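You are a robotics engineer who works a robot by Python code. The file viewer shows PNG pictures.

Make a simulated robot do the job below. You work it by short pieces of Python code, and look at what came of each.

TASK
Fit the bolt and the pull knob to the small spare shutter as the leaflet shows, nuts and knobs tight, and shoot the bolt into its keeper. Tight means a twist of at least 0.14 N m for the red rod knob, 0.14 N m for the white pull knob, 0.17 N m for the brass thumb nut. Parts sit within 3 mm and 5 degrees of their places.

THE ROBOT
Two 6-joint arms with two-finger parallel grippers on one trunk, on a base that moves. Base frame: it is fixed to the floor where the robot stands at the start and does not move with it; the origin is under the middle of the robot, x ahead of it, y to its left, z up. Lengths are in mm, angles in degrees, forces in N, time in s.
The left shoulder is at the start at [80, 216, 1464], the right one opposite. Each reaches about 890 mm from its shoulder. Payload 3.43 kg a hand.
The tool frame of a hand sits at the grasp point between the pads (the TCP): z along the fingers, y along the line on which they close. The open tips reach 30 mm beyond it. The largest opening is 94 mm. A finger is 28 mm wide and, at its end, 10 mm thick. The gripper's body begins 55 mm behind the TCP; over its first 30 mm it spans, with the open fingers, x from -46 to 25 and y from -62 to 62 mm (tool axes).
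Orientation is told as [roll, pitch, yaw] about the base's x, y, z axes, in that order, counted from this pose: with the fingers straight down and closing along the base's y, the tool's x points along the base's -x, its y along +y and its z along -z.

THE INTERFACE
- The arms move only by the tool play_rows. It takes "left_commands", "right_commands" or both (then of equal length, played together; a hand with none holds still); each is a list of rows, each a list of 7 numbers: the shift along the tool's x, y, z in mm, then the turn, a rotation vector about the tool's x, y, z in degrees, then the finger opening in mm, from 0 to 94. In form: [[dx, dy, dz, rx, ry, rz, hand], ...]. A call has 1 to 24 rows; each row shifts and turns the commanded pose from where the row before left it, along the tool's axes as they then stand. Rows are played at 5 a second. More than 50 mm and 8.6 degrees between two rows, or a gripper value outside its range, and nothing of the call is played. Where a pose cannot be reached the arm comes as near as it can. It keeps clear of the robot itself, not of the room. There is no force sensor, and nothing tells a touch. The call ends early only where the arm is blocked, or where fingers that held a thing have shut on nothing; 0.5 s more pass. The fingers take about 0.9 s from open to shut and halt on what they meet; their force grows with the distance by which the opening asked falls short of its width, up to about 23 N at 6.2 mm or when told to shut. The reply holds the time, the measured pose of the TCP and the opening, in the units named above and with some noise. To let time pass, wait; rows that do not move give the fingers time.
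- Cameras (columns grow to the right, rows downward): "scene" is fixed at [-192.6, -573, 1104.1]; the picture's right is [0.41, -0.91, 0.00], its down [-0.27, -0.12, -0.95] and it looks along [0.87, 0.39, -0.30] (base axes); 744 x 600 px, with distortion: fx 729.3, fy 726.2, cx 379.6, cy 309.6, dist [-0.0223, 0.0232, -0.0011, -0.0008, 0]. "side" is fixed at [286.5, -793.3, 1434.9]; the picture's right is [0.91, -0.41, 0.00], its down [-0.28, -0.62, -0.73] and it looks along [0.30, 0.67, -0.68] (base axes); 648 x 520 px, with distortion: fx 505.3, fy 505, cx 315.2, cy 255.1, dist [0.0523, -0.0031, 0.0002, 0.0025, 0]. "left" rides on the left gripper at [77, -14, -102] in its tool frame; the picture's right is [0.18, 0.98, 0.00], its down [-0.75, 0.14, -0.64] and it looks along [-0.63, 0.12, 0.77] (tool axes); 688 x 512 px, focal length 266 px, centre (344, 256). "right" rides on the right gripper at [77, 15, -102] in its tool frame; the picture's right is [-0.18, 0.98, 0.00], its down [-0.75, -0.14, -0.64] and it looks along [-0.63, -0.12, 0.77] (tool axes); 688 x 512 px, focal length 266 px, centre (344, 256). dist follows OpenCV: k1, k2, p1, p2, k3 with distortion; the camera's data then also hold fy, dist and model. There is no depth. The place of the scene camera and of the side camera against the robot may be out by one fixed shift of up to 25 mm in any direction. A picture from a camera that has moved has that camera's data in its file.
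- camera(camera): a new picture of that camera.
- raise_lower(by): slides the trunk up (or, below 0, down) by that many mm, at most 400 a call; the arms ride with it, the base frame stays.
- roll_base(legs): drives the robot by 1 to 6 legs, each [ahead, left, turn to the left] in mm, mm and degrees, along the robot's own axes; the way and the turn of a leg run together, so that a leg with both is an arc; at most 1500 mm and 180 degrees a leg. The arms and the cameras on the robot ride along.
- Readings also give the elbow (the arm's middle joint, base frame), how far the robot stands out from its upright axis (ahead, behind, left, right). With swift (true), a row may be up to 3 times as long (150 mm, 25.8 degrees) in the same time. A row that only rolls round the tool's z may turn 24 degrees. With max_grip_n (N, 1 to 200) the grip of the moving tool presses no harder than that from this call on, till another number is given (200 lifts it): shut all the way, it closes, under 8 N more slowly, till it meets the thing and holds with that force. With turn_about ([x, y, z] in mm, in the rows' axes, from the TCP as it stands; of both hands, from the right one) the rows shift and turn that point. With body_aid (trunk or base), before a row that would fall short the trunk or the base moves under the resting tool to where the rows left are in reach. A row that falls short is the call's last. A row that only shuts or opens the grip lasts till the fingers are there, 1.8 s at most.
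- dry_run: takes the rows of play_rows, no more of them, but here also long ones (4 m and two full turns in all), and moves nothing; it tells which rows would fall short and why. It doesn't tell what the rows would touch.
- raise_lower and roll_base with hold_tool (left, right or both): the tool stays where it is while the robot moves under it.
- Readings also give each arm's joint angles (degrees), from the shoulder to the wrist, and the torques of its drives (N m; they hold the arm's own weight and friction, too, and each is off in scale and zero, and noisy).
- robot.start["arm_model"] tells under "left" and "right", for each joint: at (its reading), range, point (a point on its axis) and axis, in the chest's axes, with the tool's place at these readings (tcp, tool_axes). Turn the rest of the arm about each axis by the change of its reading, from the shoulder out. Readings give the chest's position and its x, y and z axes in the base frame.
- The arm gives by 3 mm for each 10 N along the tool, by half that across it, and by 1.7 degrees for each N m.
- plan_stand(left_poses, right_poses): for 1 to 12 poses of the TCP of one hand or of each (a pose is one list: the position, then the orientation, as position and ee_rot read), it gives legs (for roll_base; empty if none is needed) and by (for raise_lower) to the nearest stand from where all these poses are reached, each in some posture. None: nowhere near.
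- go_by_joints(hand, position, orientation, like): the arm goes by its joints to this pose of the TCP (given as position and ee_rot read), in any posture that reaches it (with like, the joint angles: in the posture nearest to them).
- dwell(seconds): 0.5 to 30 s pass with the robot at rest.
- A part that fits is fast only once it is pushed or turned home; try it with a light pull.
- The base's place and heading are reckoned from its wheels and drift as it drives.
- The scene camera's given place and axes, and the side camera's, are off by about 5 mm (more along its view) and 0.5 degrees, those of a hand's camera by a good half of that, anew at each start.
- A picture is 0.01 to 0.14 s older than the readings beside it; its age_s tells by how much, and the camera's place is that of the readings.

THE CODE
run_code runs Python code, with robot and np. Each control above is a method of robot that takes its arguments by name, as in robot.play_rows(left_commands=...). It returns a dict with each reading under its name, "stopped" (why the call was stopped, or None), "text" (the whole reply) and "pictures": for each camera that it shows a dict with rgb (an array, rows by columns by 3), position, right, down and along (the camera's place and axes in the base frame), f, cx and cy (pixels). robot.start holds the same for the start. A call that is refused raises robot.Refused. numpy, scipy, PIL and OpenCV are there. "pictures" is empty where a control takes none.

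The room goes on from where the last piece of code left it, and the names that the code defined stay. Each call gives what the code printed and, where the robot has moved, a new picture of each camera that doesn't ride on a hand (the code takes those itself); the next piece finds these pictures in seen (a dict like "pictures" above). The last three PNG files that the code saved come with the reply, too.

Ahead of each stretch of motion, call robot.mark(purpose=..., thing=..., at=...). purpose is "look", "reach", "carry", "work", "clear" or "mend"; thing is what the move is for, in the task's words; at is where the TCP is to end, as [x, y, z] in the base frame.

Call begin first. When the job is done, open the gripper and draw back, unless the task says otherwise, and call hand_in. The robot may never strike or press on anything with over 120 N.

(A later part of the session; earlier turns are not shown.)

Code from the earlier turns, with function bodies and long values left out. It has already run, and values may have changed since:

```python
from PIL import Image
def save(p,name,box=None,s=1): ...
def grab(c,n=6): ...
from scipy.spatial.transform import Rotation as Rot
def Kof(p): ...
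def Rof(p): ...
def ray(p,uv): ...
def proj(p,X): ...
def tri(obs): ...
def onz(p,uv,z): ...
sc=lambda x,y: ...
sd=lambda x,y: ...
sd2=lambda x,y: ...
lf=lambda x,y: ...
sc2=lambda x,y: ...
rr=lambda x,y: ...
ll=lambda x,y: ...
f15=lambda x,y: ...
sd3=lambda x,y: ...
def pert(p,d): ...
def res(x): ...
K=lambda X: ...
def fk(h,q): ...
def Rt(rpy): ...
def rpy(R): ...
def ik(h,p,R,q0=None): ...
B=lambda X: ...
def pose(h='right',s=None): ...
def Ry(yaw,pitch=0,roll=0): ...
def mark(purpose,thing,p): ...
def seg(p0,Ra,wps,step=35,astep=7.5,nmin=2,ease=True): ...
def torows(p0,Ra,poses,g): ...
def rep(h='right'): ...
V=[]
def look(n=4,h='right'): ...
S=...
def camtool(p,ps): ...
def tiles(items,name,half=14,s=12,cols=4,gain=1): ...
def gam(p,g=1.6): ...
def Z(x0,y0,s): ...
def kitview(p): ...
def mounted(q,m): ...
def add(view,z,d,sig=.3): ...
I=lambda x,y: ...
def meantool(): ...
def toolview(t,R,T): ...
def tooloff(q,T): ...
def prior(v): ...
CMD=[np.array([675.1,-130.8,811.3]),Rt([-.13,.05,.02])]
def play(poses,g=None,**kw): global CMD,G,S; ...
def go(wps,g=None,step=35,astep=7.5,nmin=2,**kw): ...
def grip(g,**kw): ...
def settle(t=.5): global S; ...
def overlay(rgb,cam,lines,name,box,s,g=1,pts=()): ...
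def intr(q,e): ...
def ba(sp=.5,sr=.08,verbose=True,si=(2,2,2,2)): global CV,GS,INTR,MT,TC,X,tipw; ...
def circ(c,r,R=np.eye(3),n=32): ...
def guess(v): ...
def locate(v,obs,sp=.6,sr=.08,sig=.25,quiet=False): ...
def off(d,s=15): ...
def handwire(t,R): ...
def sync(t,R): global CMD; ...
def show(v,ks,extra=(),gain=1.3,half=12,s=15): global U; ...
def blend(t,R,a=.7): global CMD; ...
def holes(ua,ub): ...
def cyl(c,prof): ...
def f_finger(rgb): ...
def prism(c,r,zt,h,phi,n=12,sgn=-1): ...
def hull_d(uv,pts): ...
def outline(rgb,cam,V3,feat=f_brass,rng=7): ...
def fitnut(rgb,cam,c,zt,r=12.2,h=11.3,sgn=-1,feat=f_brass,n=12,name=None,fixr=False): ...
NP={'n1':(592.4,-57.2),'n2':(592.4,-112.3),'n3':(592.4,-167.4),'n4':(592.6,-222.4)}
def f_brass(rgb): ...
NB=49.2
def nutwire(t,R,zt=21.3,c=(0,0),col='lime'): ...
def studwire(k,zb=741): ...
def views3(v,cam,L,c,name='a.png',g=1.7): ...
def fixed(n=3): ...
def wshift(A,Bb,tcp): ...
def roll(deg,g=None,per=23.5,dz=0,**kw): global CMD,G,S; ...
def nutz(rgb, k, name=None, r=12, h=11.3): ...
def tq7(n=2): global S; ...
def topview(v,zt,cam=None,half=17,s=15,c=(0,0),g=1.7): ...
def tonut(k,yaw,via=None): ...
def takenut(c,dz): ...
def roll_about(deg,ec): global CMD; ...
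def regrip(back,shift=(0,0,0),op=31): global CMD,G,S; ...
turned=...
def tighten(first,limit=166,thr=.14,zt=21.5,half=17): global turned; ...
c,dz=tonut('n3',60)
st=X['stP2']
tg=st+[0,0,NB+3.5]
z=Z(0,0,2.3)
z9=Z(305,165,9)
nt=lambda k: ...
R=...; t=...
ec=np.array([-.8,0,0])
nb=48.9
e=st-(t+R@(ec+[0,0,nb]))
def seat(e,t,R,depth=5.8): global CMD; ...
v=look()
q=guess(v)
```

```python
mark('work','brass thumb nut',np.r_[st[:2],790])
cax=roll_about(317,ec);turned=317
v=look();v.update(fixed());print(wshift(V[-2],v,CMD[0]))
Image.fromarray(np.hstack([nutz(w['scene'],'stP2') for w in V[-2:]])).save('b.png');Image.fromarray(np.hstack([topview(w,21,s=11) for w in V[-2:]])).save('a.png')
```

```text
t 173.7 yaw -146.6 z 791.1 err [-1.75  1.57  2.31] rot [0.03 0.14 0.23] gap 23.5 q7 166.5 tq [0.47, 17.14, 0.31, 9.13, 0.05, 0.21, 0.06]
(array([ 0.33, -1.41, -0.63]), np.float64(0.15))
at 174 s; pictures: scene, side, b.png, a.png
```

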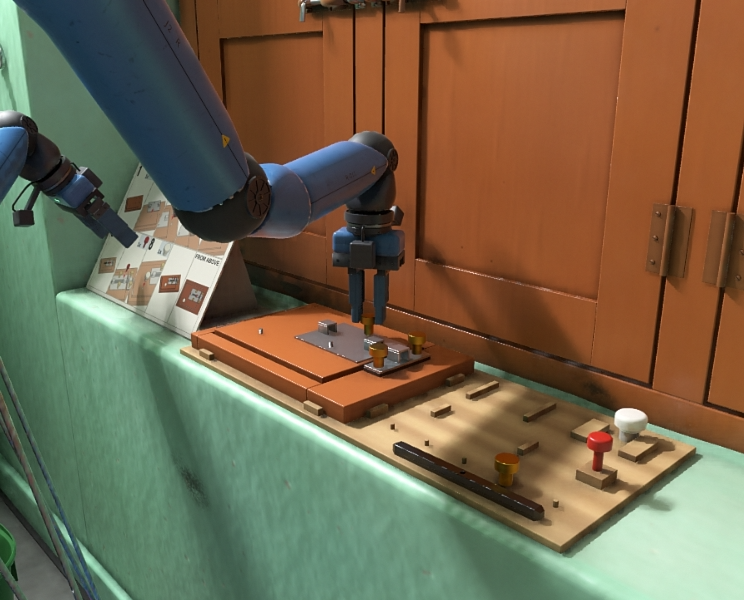

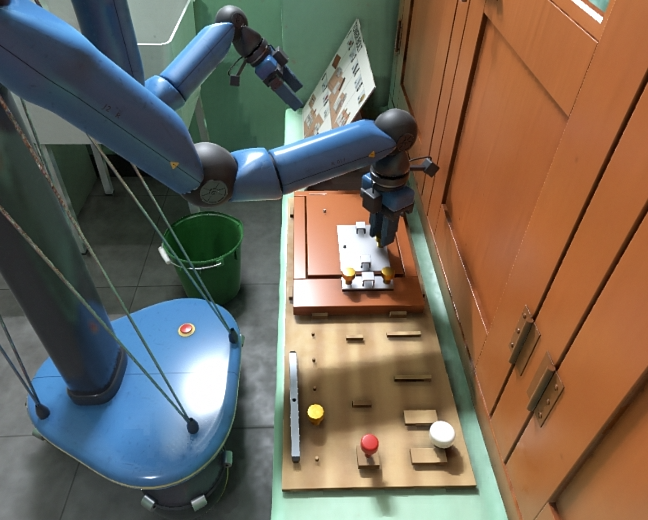

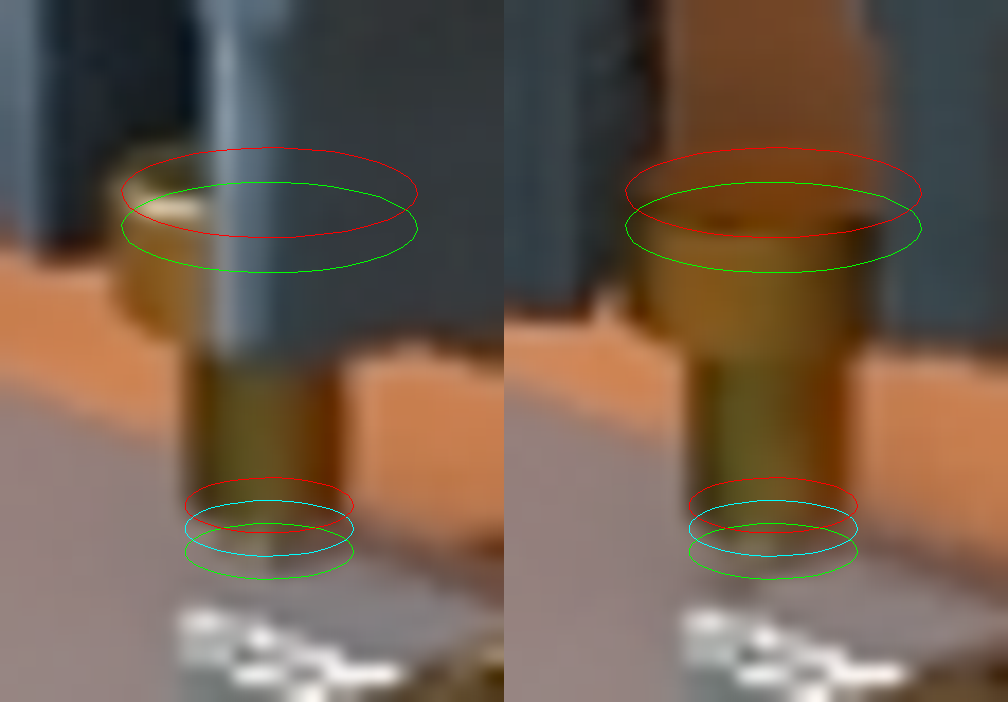

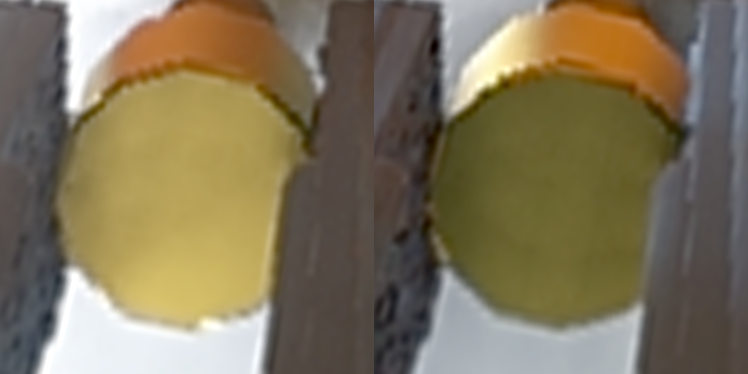

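```python
def rundown(k,stroke,n=3):
    global turned
    pics=[]
    for i in range(n):
        regrip(stroke,(cax-CMD[0]) if i==0 else np.array([0,0,-.6]))
        tq=roll(stroke);turned+=stroke;v=look(2);v.update(fixed(2));pics.append(v)
        if tq>.13: break
    return pics,tq
pics,tq=rundown('stP2',320)
if tq<=.13:
    regrip(320,np.array([0,0,-.3]));tighten(188)
pics.append(fixed())
Image.fromarray(np.hstack([nutz(w['scene'],'stP2')[:,60:450] for w in pics])).save('b.png')
```

```text
t 178.5 cmd [732.73 138.25 791.09] yaw 173.4 err [-1.31  0.21  0.61] rot [-0.22 -0.18  0.32] gap 23.2 q7 -153.6 tq [0.61, 18.76, 0.37, 9.8, -0.11, 0.01, 0.02] cz 1284.4
t 181.8 yaw -146.6 z 791.1 err [-1.03  1.08 -0.19] rot [-0.17  0.25  0.13] gap 23.2 q7 166.8 tq [1.37, 20.24, 0.3, 10.58, -0.38, -0.36, 0.07]
t 186.5 cmd [732.73 138.25 790.49] yaw 173.4 err [-1.19 -0.07  1.01] rot [-0.3   0.03  0.33] gap 23.4 q7 -153.6 tq [0.21, 19.06, 0.32, 9.78, 0.16, 0.05, 0.01] cz 1284.1
t 189.7 yaw -146.6 z 790.5 err [-1.6   0.63  0.01] rot [-0.06  0.08  0.43] gap 23.4 q7 166.3 tq [1.15, 18.87, 0.3, 9.6, -0.04, -0.26, 0.06]
t 194.8 cmd [732.73 138.25 789.89] yaw 173.4 err [-1.86  0.74  0.31] rot [-0.18  0.22  0.53] gap 23.7 q7 -153.7 tq [0.34, 19.26, 0.38, 9.35, -0.09, -0.02, 0.01] cz 1284.1
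t 198.1 yaw -146.6 z 789.9 err [-1.46  0.04  0.71] rot [0.08 0.06 0.43] gap 23.7 q7 166.4 tq [0.36, 21.1, 0.3, 12.22, 0.07, 0.05, -0.04]
t 202.9 cmd [732.73 138.25 789.59] yaw 173.4 err [-2.22  1.34  0.31] rot [-0.3   0.03  0.53] gap 23.2 q7 -153.6 tq [0.22, 19.1, 0.34, 9.81, 0.17, 0.1, 0.0] cz 1284.1
t 204.9 yaw -14.6 z 789.6 err [-1.53  0.98  0.91] rot [0.02 0.1  0.83] gap 23.6 q7 33.9 tq [0.99, 19.77, 0.23, 10.11, -0.14, -0.03, 0.19]
t 205.6 yaw -34.6 z 789.6 err [-1.78  1.31  1.31] rot [-0.31 -0.27  0.42] gap 23.6 q7 54.5 tq [-0.27, 17.21, 0.23, 9.22, 0.1, -0.39, 0.17]
turned 1485 hits 2
at 206 s; pictures: scene, side, a.png, b.png
```

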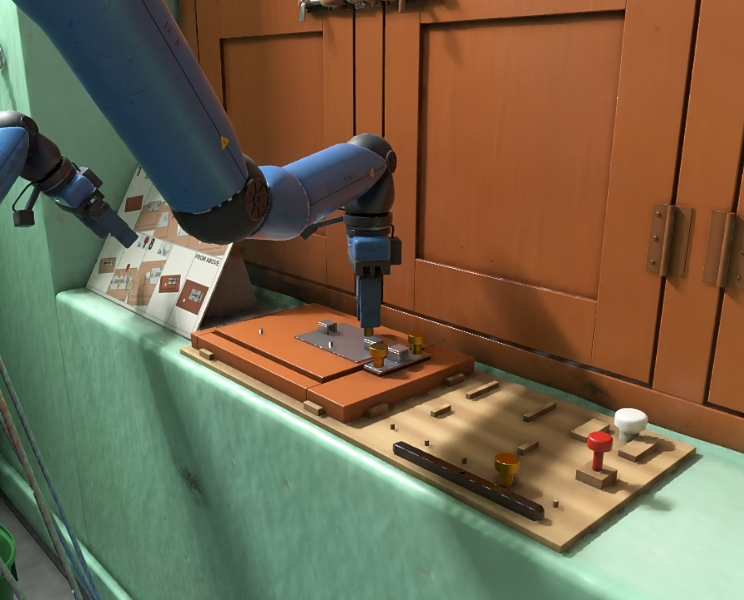

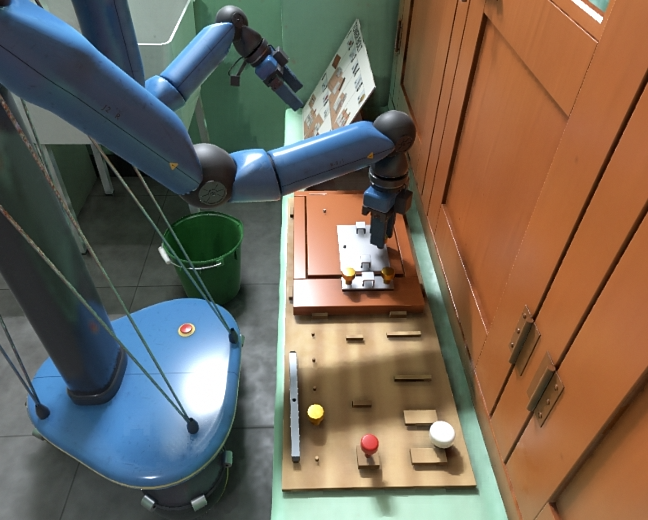

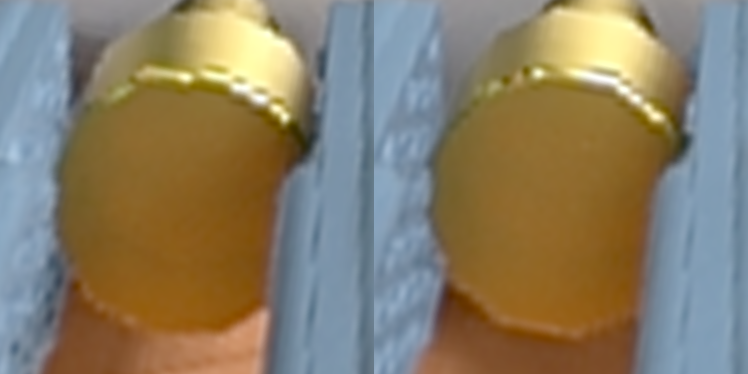

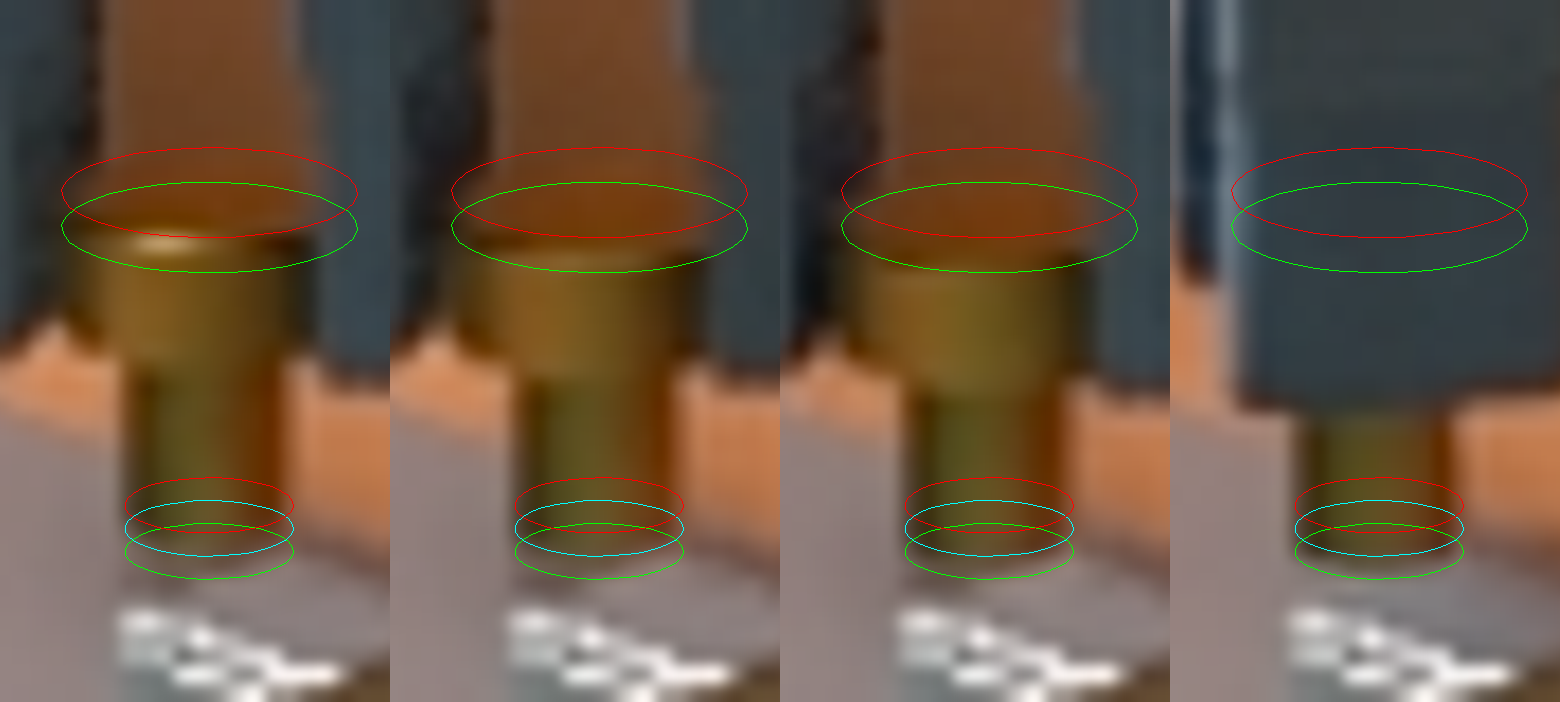

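```python
mark('clear','brass thumb nut',np.r_[CMD[0][:2],809]);grip(34)
CMD[1]=Rot.from_rotvec(np.radians([-.1,.05,.4])).as_matrix()@CMD[1];CMD[0]=CMD[0]+[0,.3,.6]
NP['n4']=(591.6,-222.4)
c,dz=tonut('n4',60)
assert np.linalg.norm(c)<3.5
takenut(c*.7+[-.4,0],dz)
st=X['stP1'];tg=st+[0,0,NB+3]
mark('carry','brass thumb nut',st+[0,0,NB-4])
go([(CMD[0]+[0,0,18],CMD[1],1.5),((605,-150,808),Ry(85)),((622,40,815),Ry(135)),((652,128,814),Ry(168)),(tg+[0,0,4],Ry(180)),(tg,Ry(180),2)],astep=8)
v=look();save(v,'r.png',(0,0,688,340),2.3);save(V[-3],'r0.png',(0,0,688,340),2.3)
q=guess(v);views3(v,q,nutwire(*tooloff(q,TC),21)+studwire('stP1'),st)
```

```text
t 206.3 cmd [732.73 138.25 789.59] yaw -34.6 err [-1.44  1.02  0.81] rot [0.   0.   0.33] gap 34.5 q7 54.4 tq [0.36, 18.62, 0.33, 9.8, 0.06, 0.01, 0.0] cz 1284.1
t 209.5 cmd [ 591.6 -222.4  771.3] yaw 60.0 err [-3.26  1.49  3.  ] rot [-0.05 -0.09 -0.09] gap 34.5 q7 -86.1 tq [-0.15, 11.44, 0.28, 9.71, -0.15, 0.05, 0.04] cz 1284.1
nut [-1.2  -3.43 11.82] phi 14.2 n 176 med 0.24
depth 35.57189992521808
Traceback (most recent call last):
  File "code69", line 6, in <module>
    assert np.linalg.norm(c)<3.5
           ^^^^^^^^^^^^^^^^^^^^^
AssertionError
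at 210 s; pictures: scene, side, a.png
```

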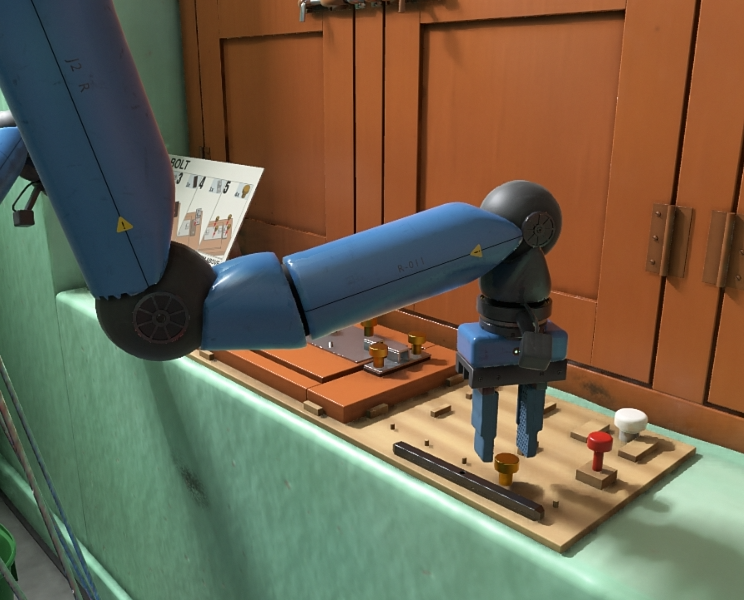

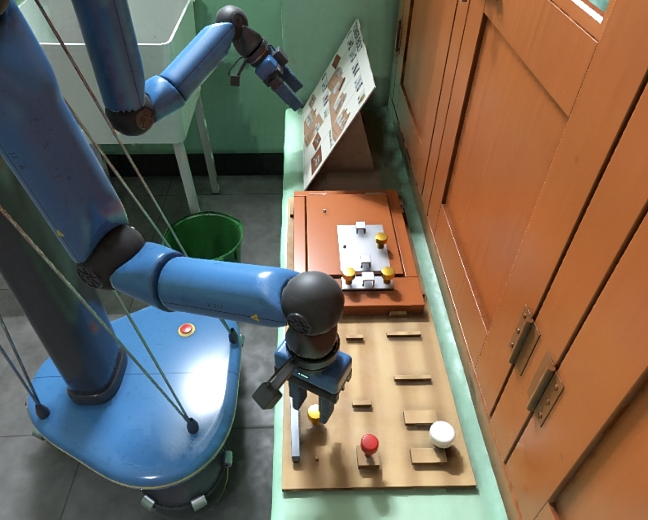

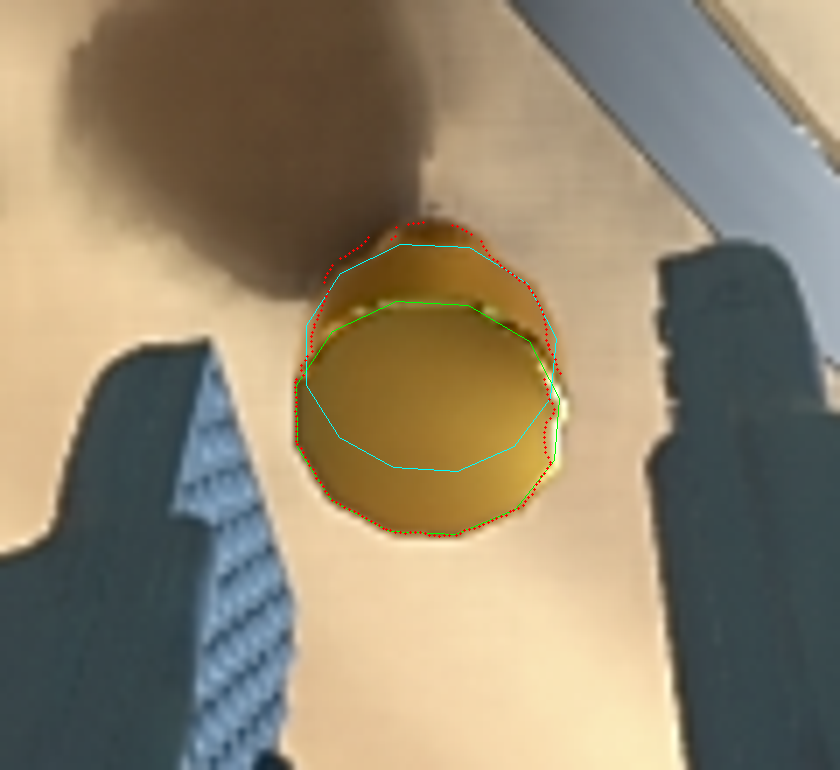

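```python
settle();v=look();dz=.5*(CMD[0][2]+tooloff(guess(v),TC)[0][2])-736.8
c,ph,_=fitnut(v['rgb'],TC,(0,-2),dz,r=12,sgn=1,name='a.png',fixr=True);print(dz,tooloff(guess(v),TC)[0]);save(v,'r0.png',(0,0,688,340),2.3);vrod=v
```

```text
t 210.0 err [-3.21  1.62  3.2 ] rot [-0.05 -0.09 -0.09] gap 34.5 q [26.3, 7.5, 0.0, 98.0, -0.1, -105.3, -86.0] tq [0.28, 11.35, 0.33, 9.88, -0.05, 0.0, 0.03]
nut [-0.84 -3.28 12.  ] phi 15.2 n 185 med 0.55
35.65356832264615 [ 589.06 -220.88  773.61]
at 210 s; pictures: scene, side, a.png, r0.png
```

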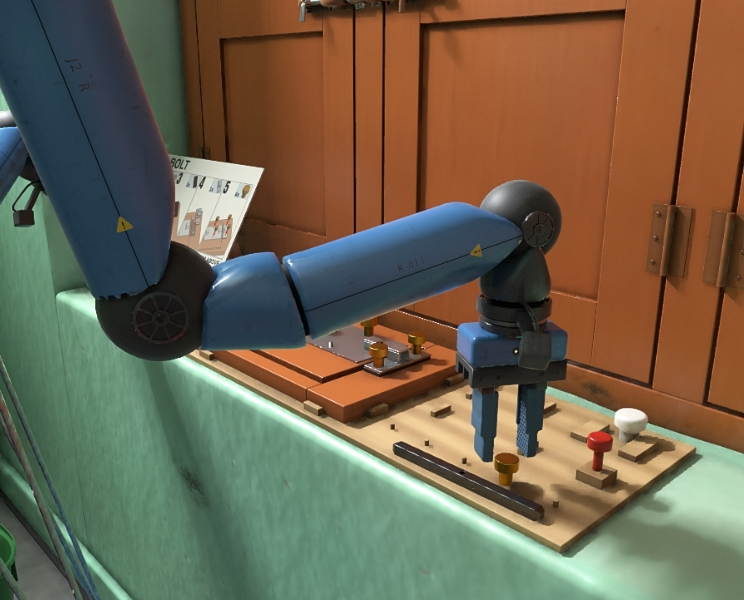

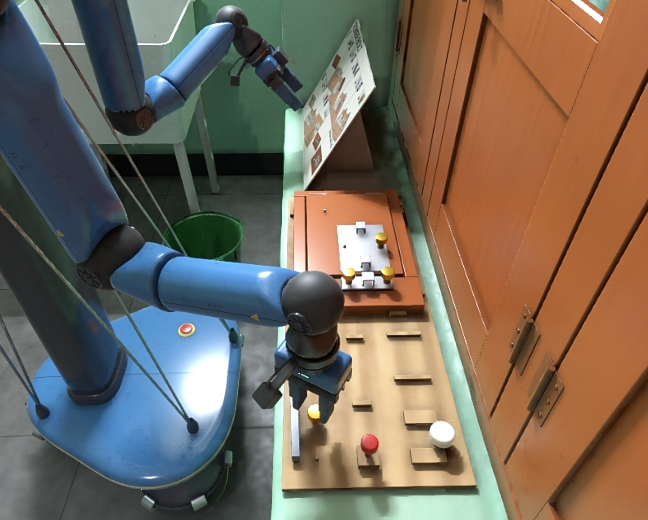

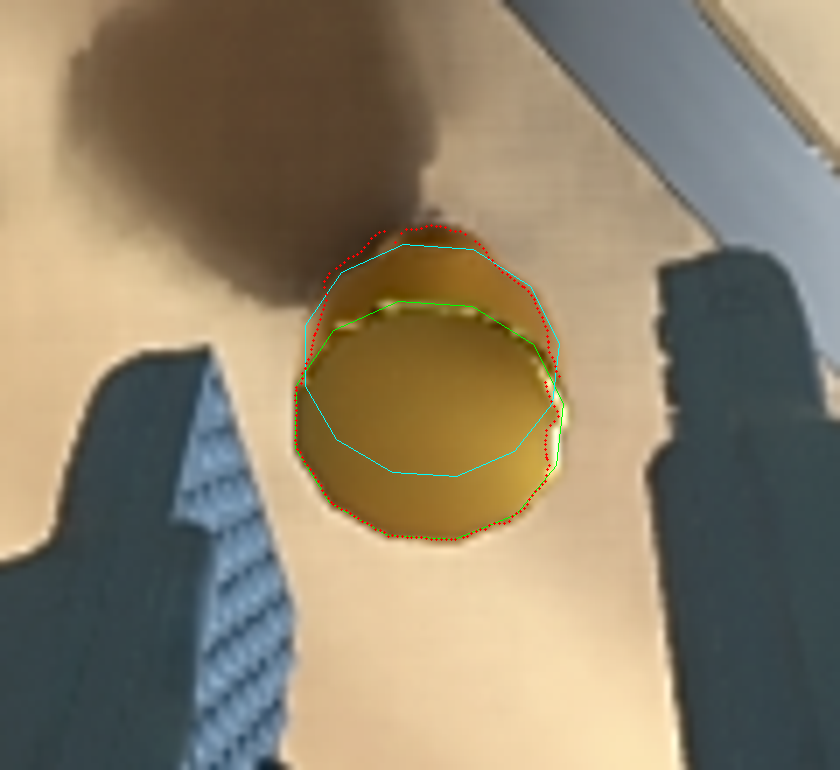

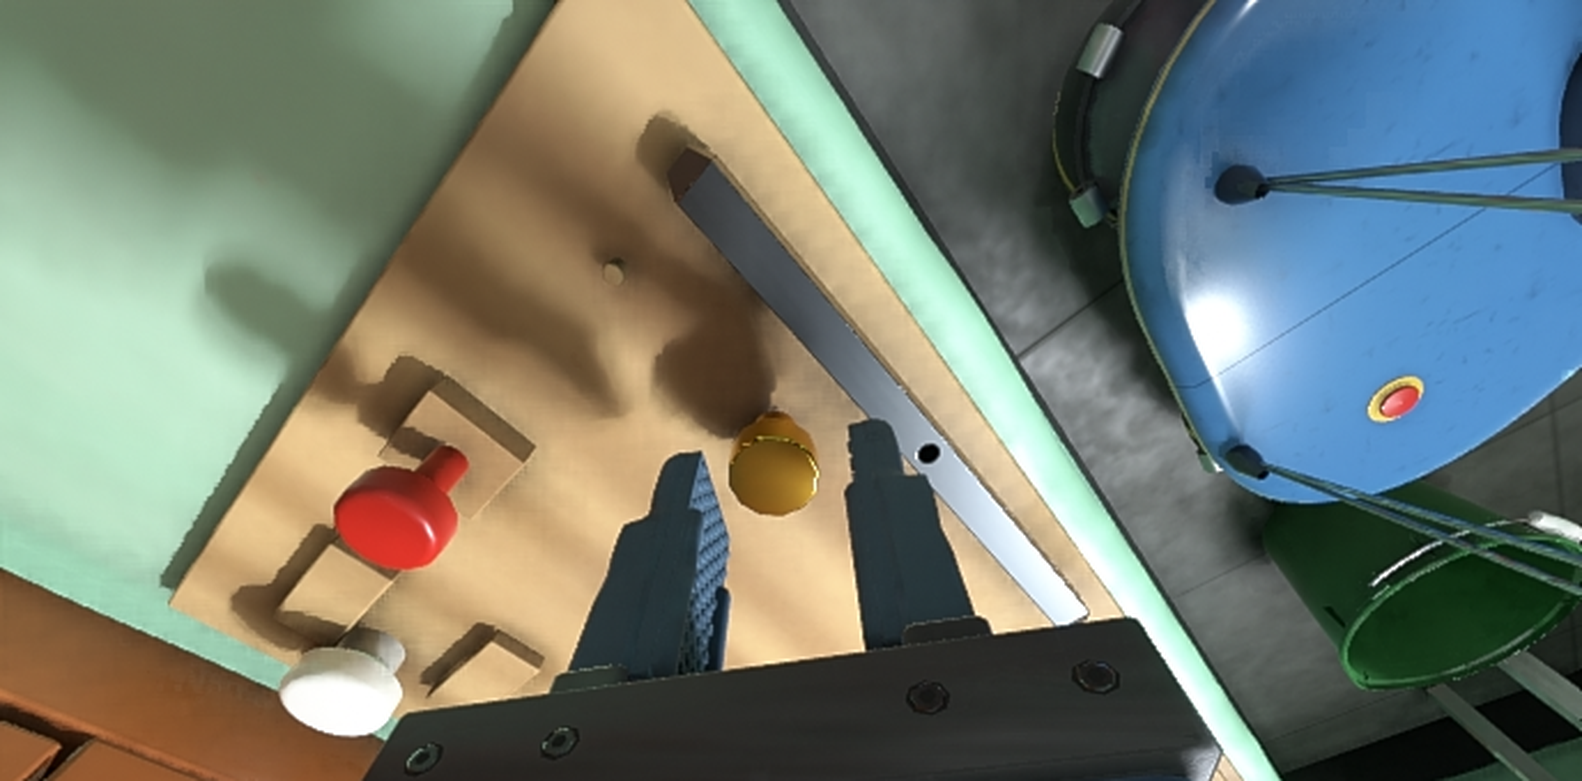

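```python
go([((592.9,-222.9,757.3),CMD[1])],step=7)
v=look();dz=.5*(CMD[0][2]+tooloff(guess(v),TC)[0][2])-736.8
c,ph,_=fitnut(v['rgb'],TC,(0,-1),dz,r=12,sgn=1,name='a.png',fixr=True);print(dz,tooloff(guess(v),TC)[0])
```

```text
t 211.2 cmd [ 592.9 -222.9  757.3] yaw 60.0 err [-2.63  0.74  1.  ] rot [-0.05 -0.09 -0.29] gap 34.5 q7 -85.9 tq [0.58, 12.12, 0.28, 9.71, -0.04, 0.06, -0.02] cz 1284.1
nut [-0.02 -1.57 12.  ] phi 13.0 n 179 med 0.28
20.852264274172626 [ 590.8  -221.98  758.  ]
at 211 s; pictures: scene, side, a.png
```

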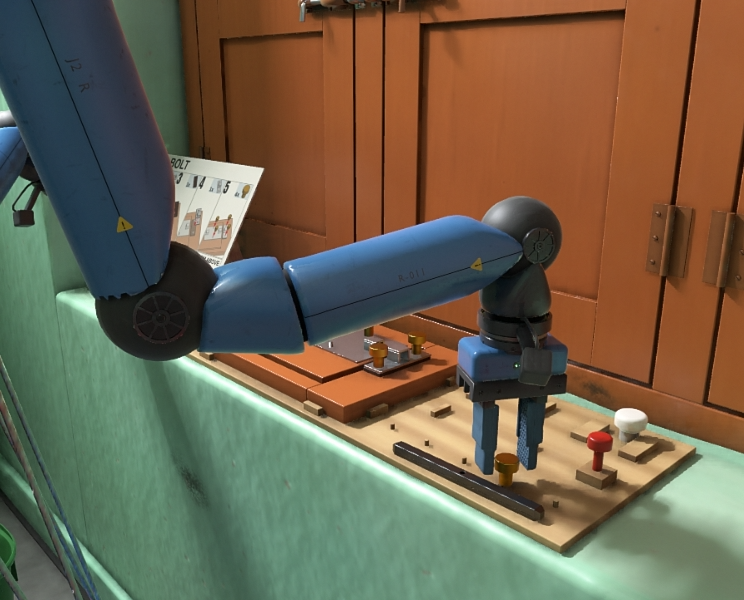

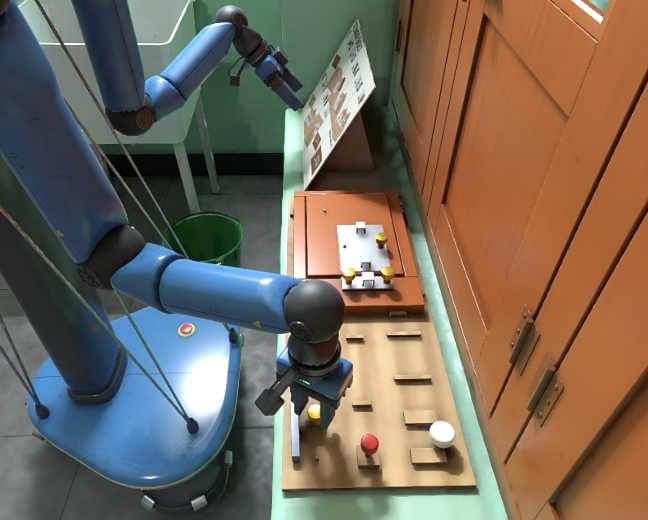

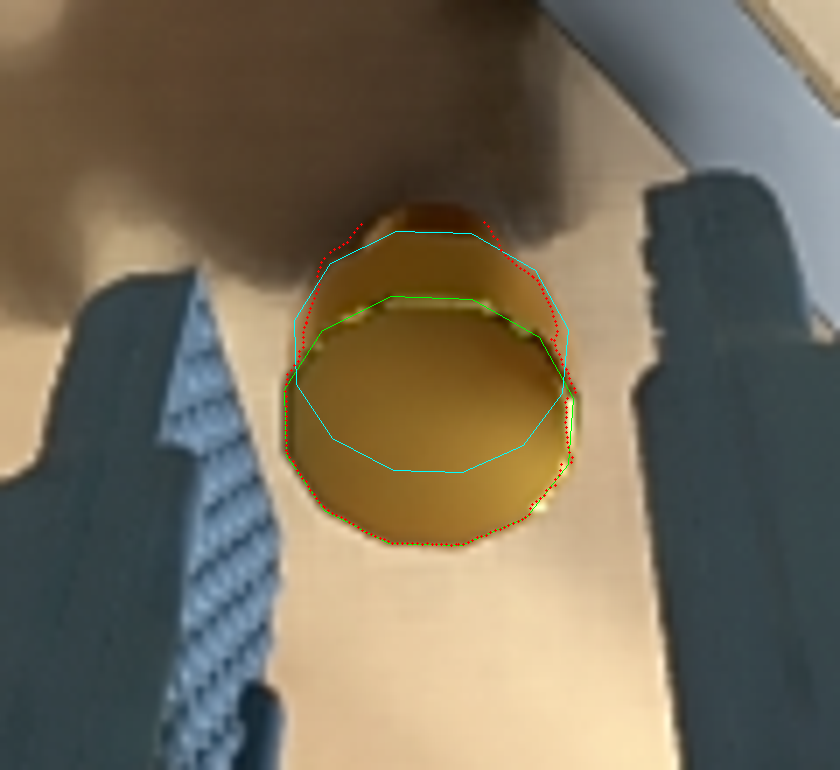

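```python
p=CMD[0]+CMD[1]@[-.1,-1.3,0];play([(p,CMD[1]),(p,CMD[1])],[34,0]);v=look();print(tooloff(guess(v),TC)[0])
CMD[0]=CMD[0]+[-1.3,.7,.4]
st=X['stP1'];tg=st+[0,0,NB+3.5]
mark('carry','brass thumb nut',st+[0,0,NB-4])
go([(CMD[0]+[0,0,18],CMD[1],1.5),((605,-150,808),Ry(85)),((622,40,815),Ry(135)),((652,128,814),Ry(168)),(tg+[0,0,4],Ry(180)),(tg,Ry(180),2)],astep=8)
v=look();save(v,'r.png',(0,0,688,340),2.3);show(v,['stW','leafFR','leafBR','shFR'])
q=guess(v);views3(v,q,nutwire(*tooloff(q,TC),21)+studwire('stP1'),st)
```

```text
t 212.1 cmd [ 594.08 -223.46  757.3 ] yaw 60.0 err [-2.1   0.61  1.1 ] rot [-0.05 -0.09 -0.29] gap 23.4 q7 -85.9 tq [0.21, 11.54, 0.32, 9.72, -0.06, 0.01, 0.0] cz 1284.1
[ 592.25 -223.11  757.98]
t 216.3 cmd [660.21 138.79 802.27] yaw 180.0 err [ 0.58  1.21 -1.27] rot [-0.2   0.   -0.09] gap 23.4 q7 -156.7 tq [0.37, 15.99, 0.27, 9.97, -0.03, 0.05, 0.06] cz 1284.1
at 216 s; pictures: scene, side, r.png, t.png, a.png
```

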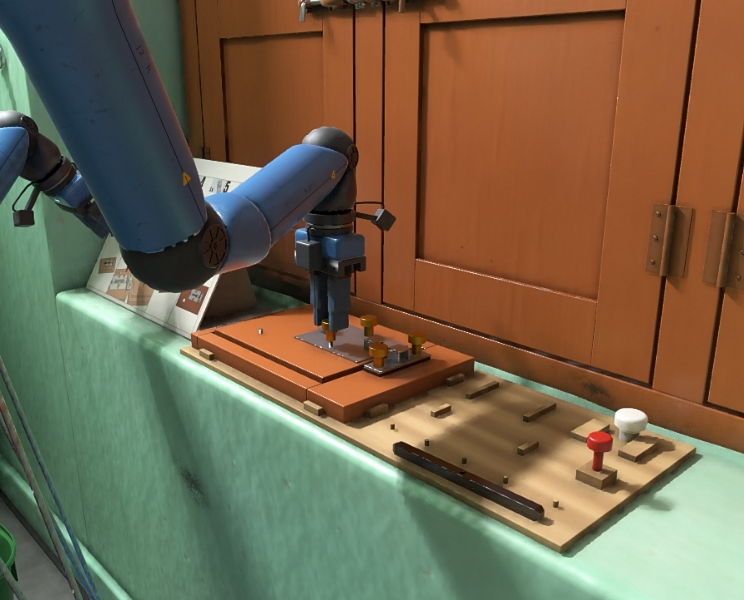

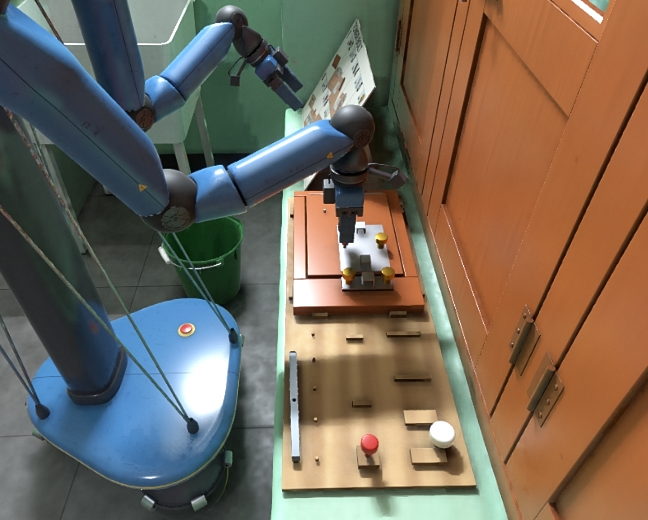

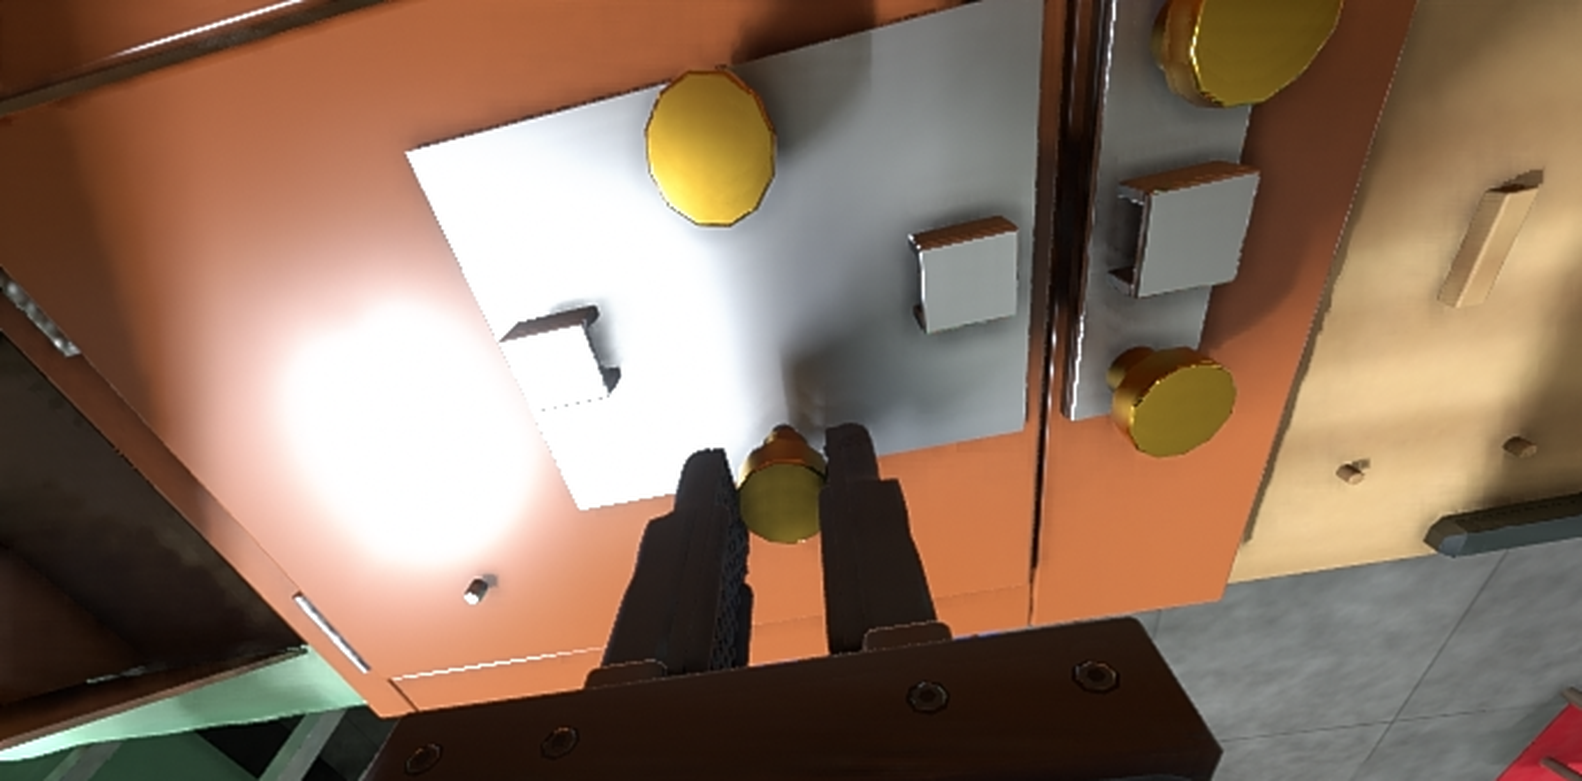

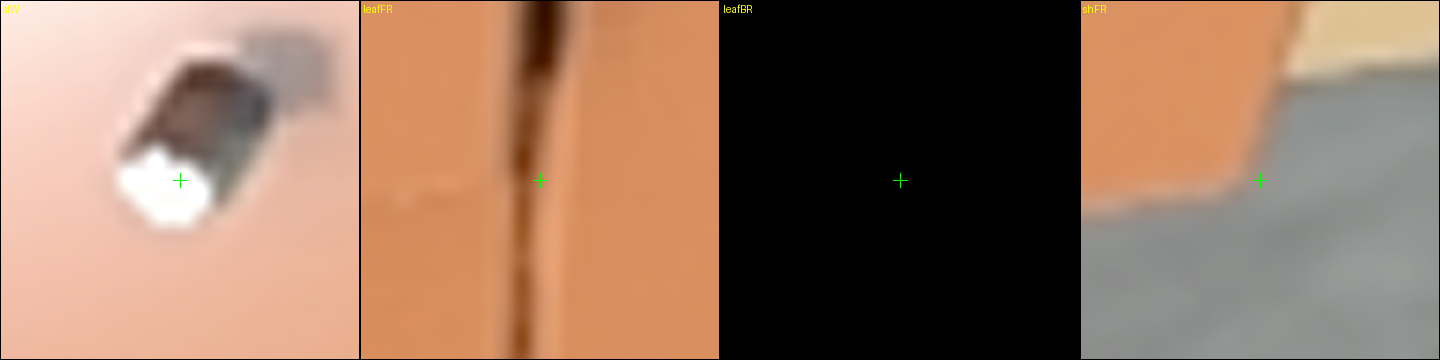

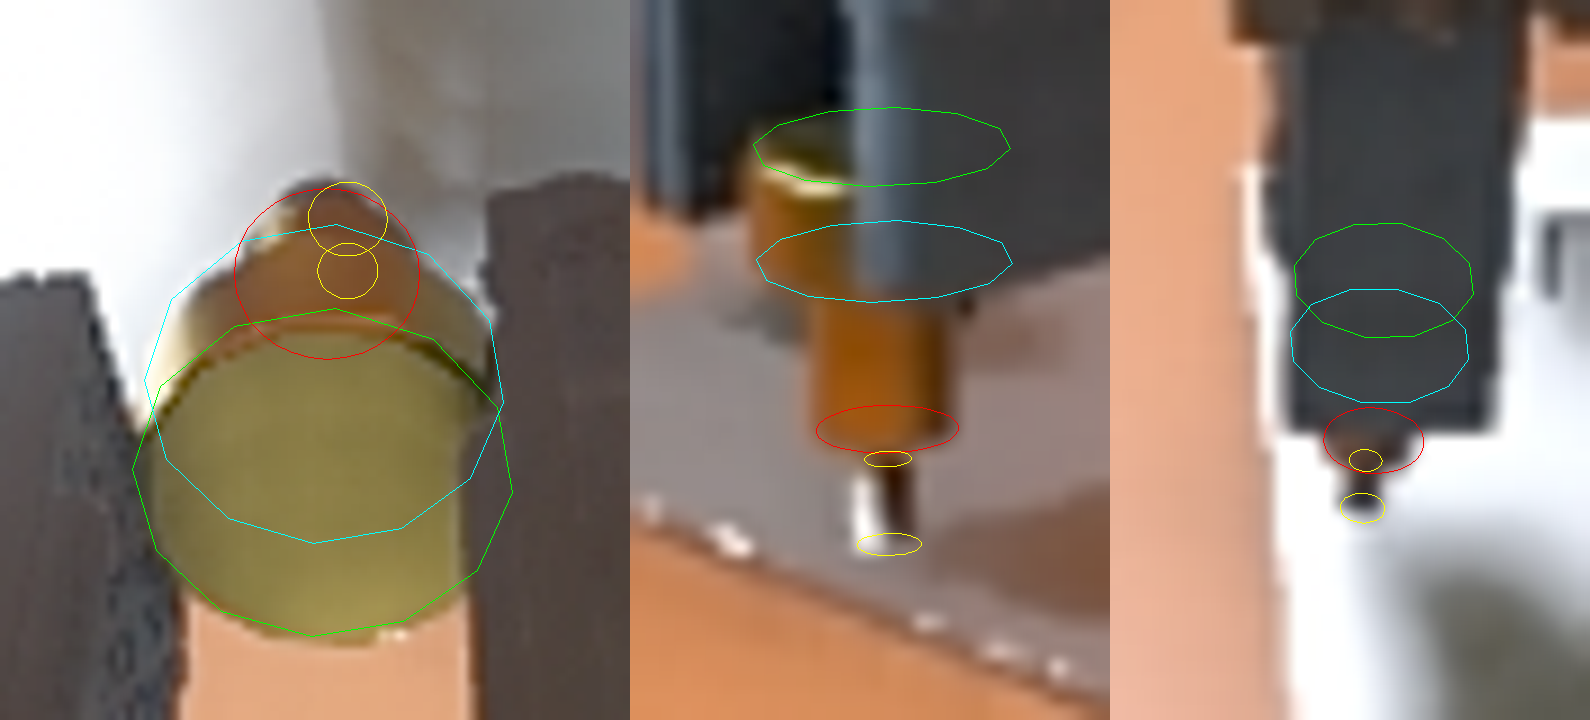

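```python
t,R=locate(v,off(dict(stW=(-14,10),leafFR=(-24,0),shFR=(-22,12)))+[(nt('stP2'),z(712,153)),(nt('stK1'),z(1182,411))],sig=.5);vP1=v
ec=np.array([-.7,0,0]);nb=49.0
e=st-(t+R@(ec+[0,0,nb]));print(e)
assert np.linalg.norm(e[:2])<2
seat(e*[.7,.7,1],t,R,5.3)
v=look();q=guess(v);views3(v,q,nutwire(*tooloff(q,TC),21,ec[:2])+studwire('stP1'),st);nutz(v['scene'],'stP1','b.png');print(wshift(V[-2],v,CMD[0]))
```

```text
tool [661.3  139.4  801.37] [  0.27   0.08 179.87] minus cmd [ 1.08  0.61 -0.9 ] d [-0.03 -0.71  0.5  -0.07 -0.04  0.02] res [-0.02 -0.67  0.19 -0.07 -0.13 -0.9  -0.44  0.18  1.08  0.99]
[-0.45 -0.38 -2.8 ]
t 217.5 cmd [659.95 138.37 794.18] yaw 179.9 err [-1.38  1.02  1.82] rot [-0.  -0.2 -0.1] gap 23.6 q7 -156.7 tq [1.09, 14.07, 0.27, 9.44, -0.27, -0.18, 0.02] cz 1284.2
(array([-1.  , -1.49, -5.99]), np.float64(0.02))
at 217 s; pictures: scene, side, a.png, b.png
```

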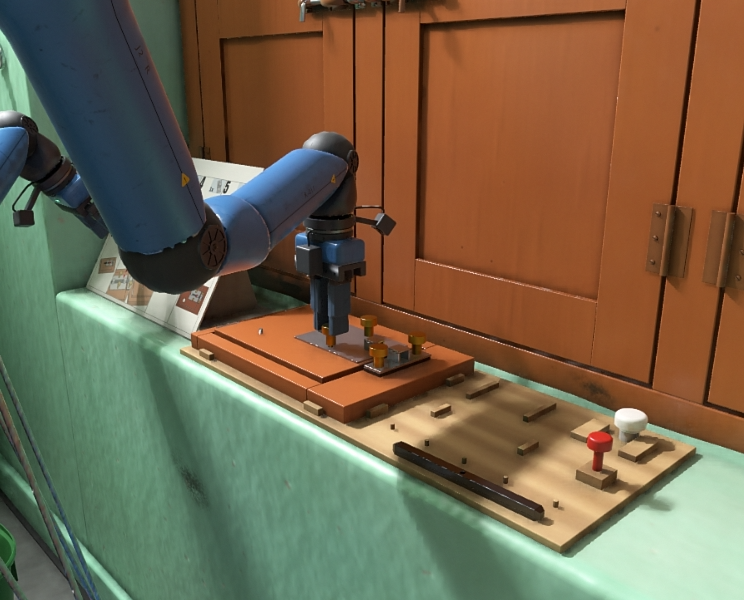

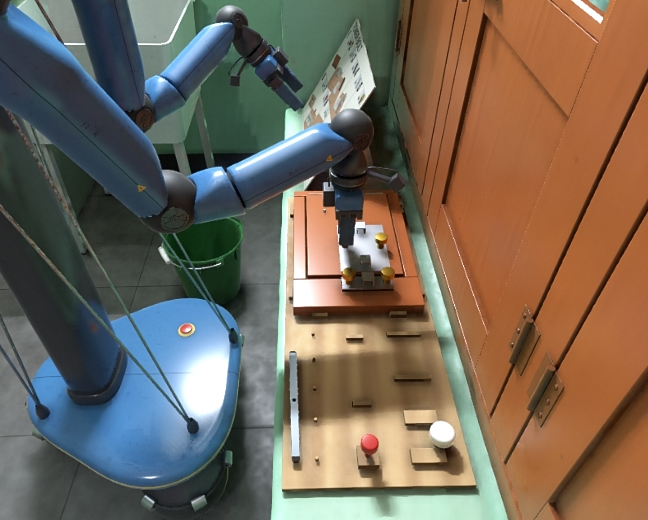

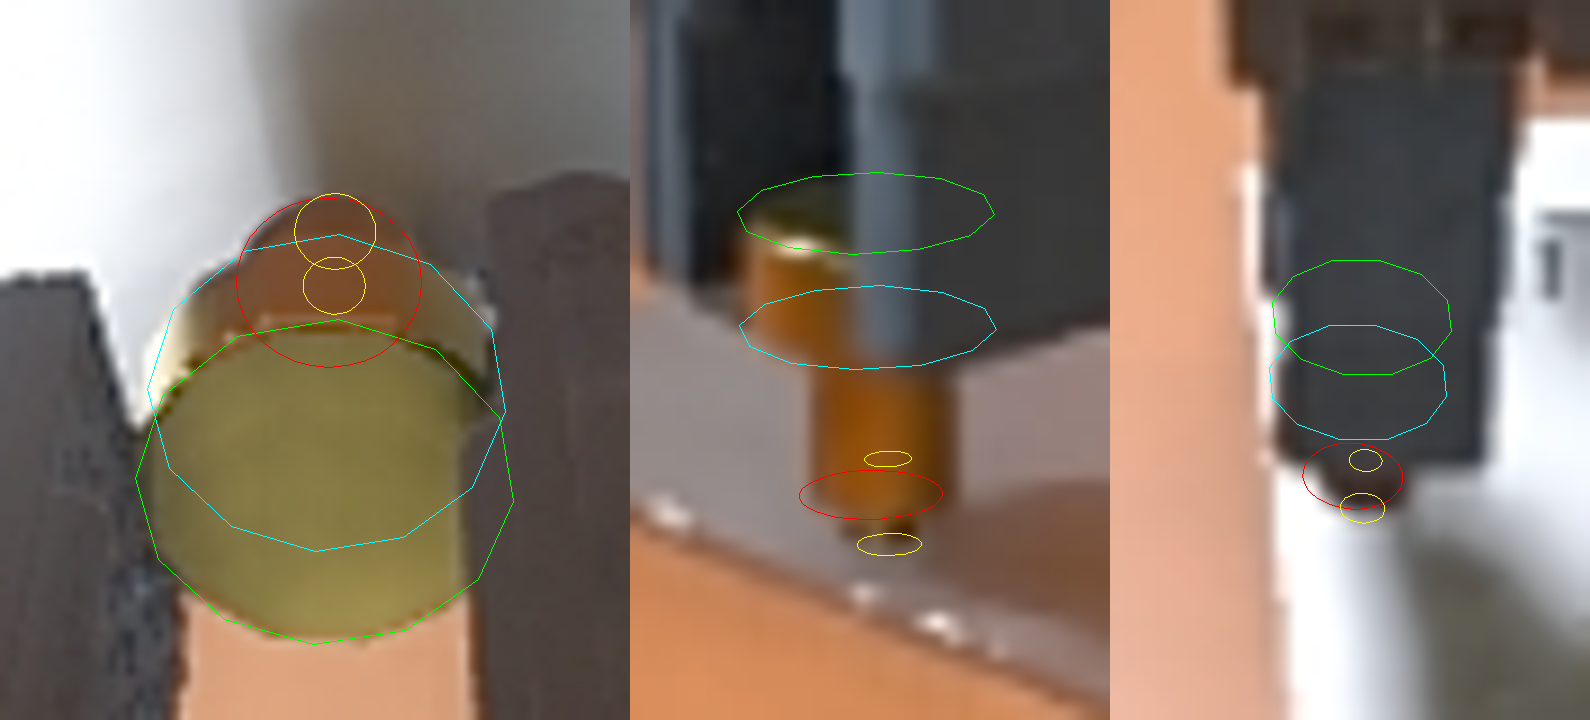

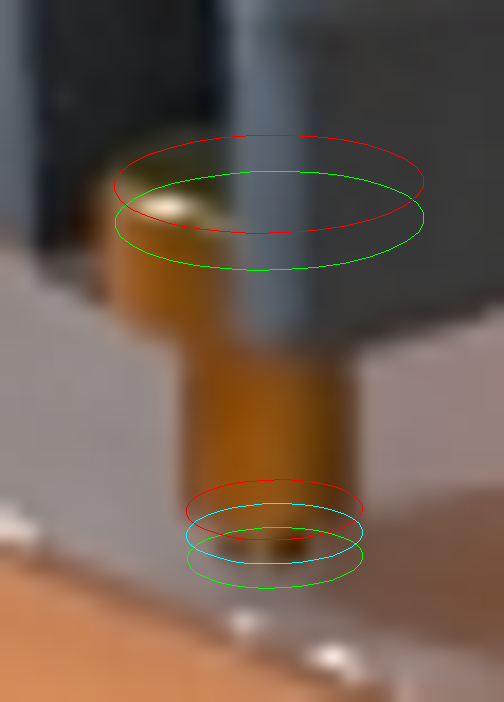

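```python
mark('work','brass thumb nut',np.r_[st[:2],790])
play([(CMD[0]+[.5,0,-2.3],CMD[1])])
cax=roll_about(323,ec);turned=323
v=look();v.update(fixed());print(wshift(V[-2],v,CMD[0]))
Image.fromarray(np.hstack([nutz(w['scene'],'stP1') for w in V[-2:]])).save('b.png');Image.fromarray(np.hstack([topview(w,21,s=11) for w in V[-2:]])).save('a.png')
```

```text
t 217.9 cmd [660.45 138.37 791.88] yaw 179.9 err [-1.98  0.98  4.12] rot [-0.  -0.2 -0.1] gap 23.3 q7 -156.7 tq [0.53, 12.31, 0.26, 6.31, -0.15, -0.06, 0.01] cz 1284.8
t 221.0 yaw -143.1 z 791.9 err [-0.55  0.93  3.22] rot [0.08 0.06 0.2 ] gap 23.3 q7 165.9 tq [-0.18, 12.85, 0.26, 8.2, -0.06, 0.22, 0.03]
(array([ 1.42,  0.93, -1.14]), np.float64(0.07))
at 221 s; pictures: scene, side, b.png, a.png
```

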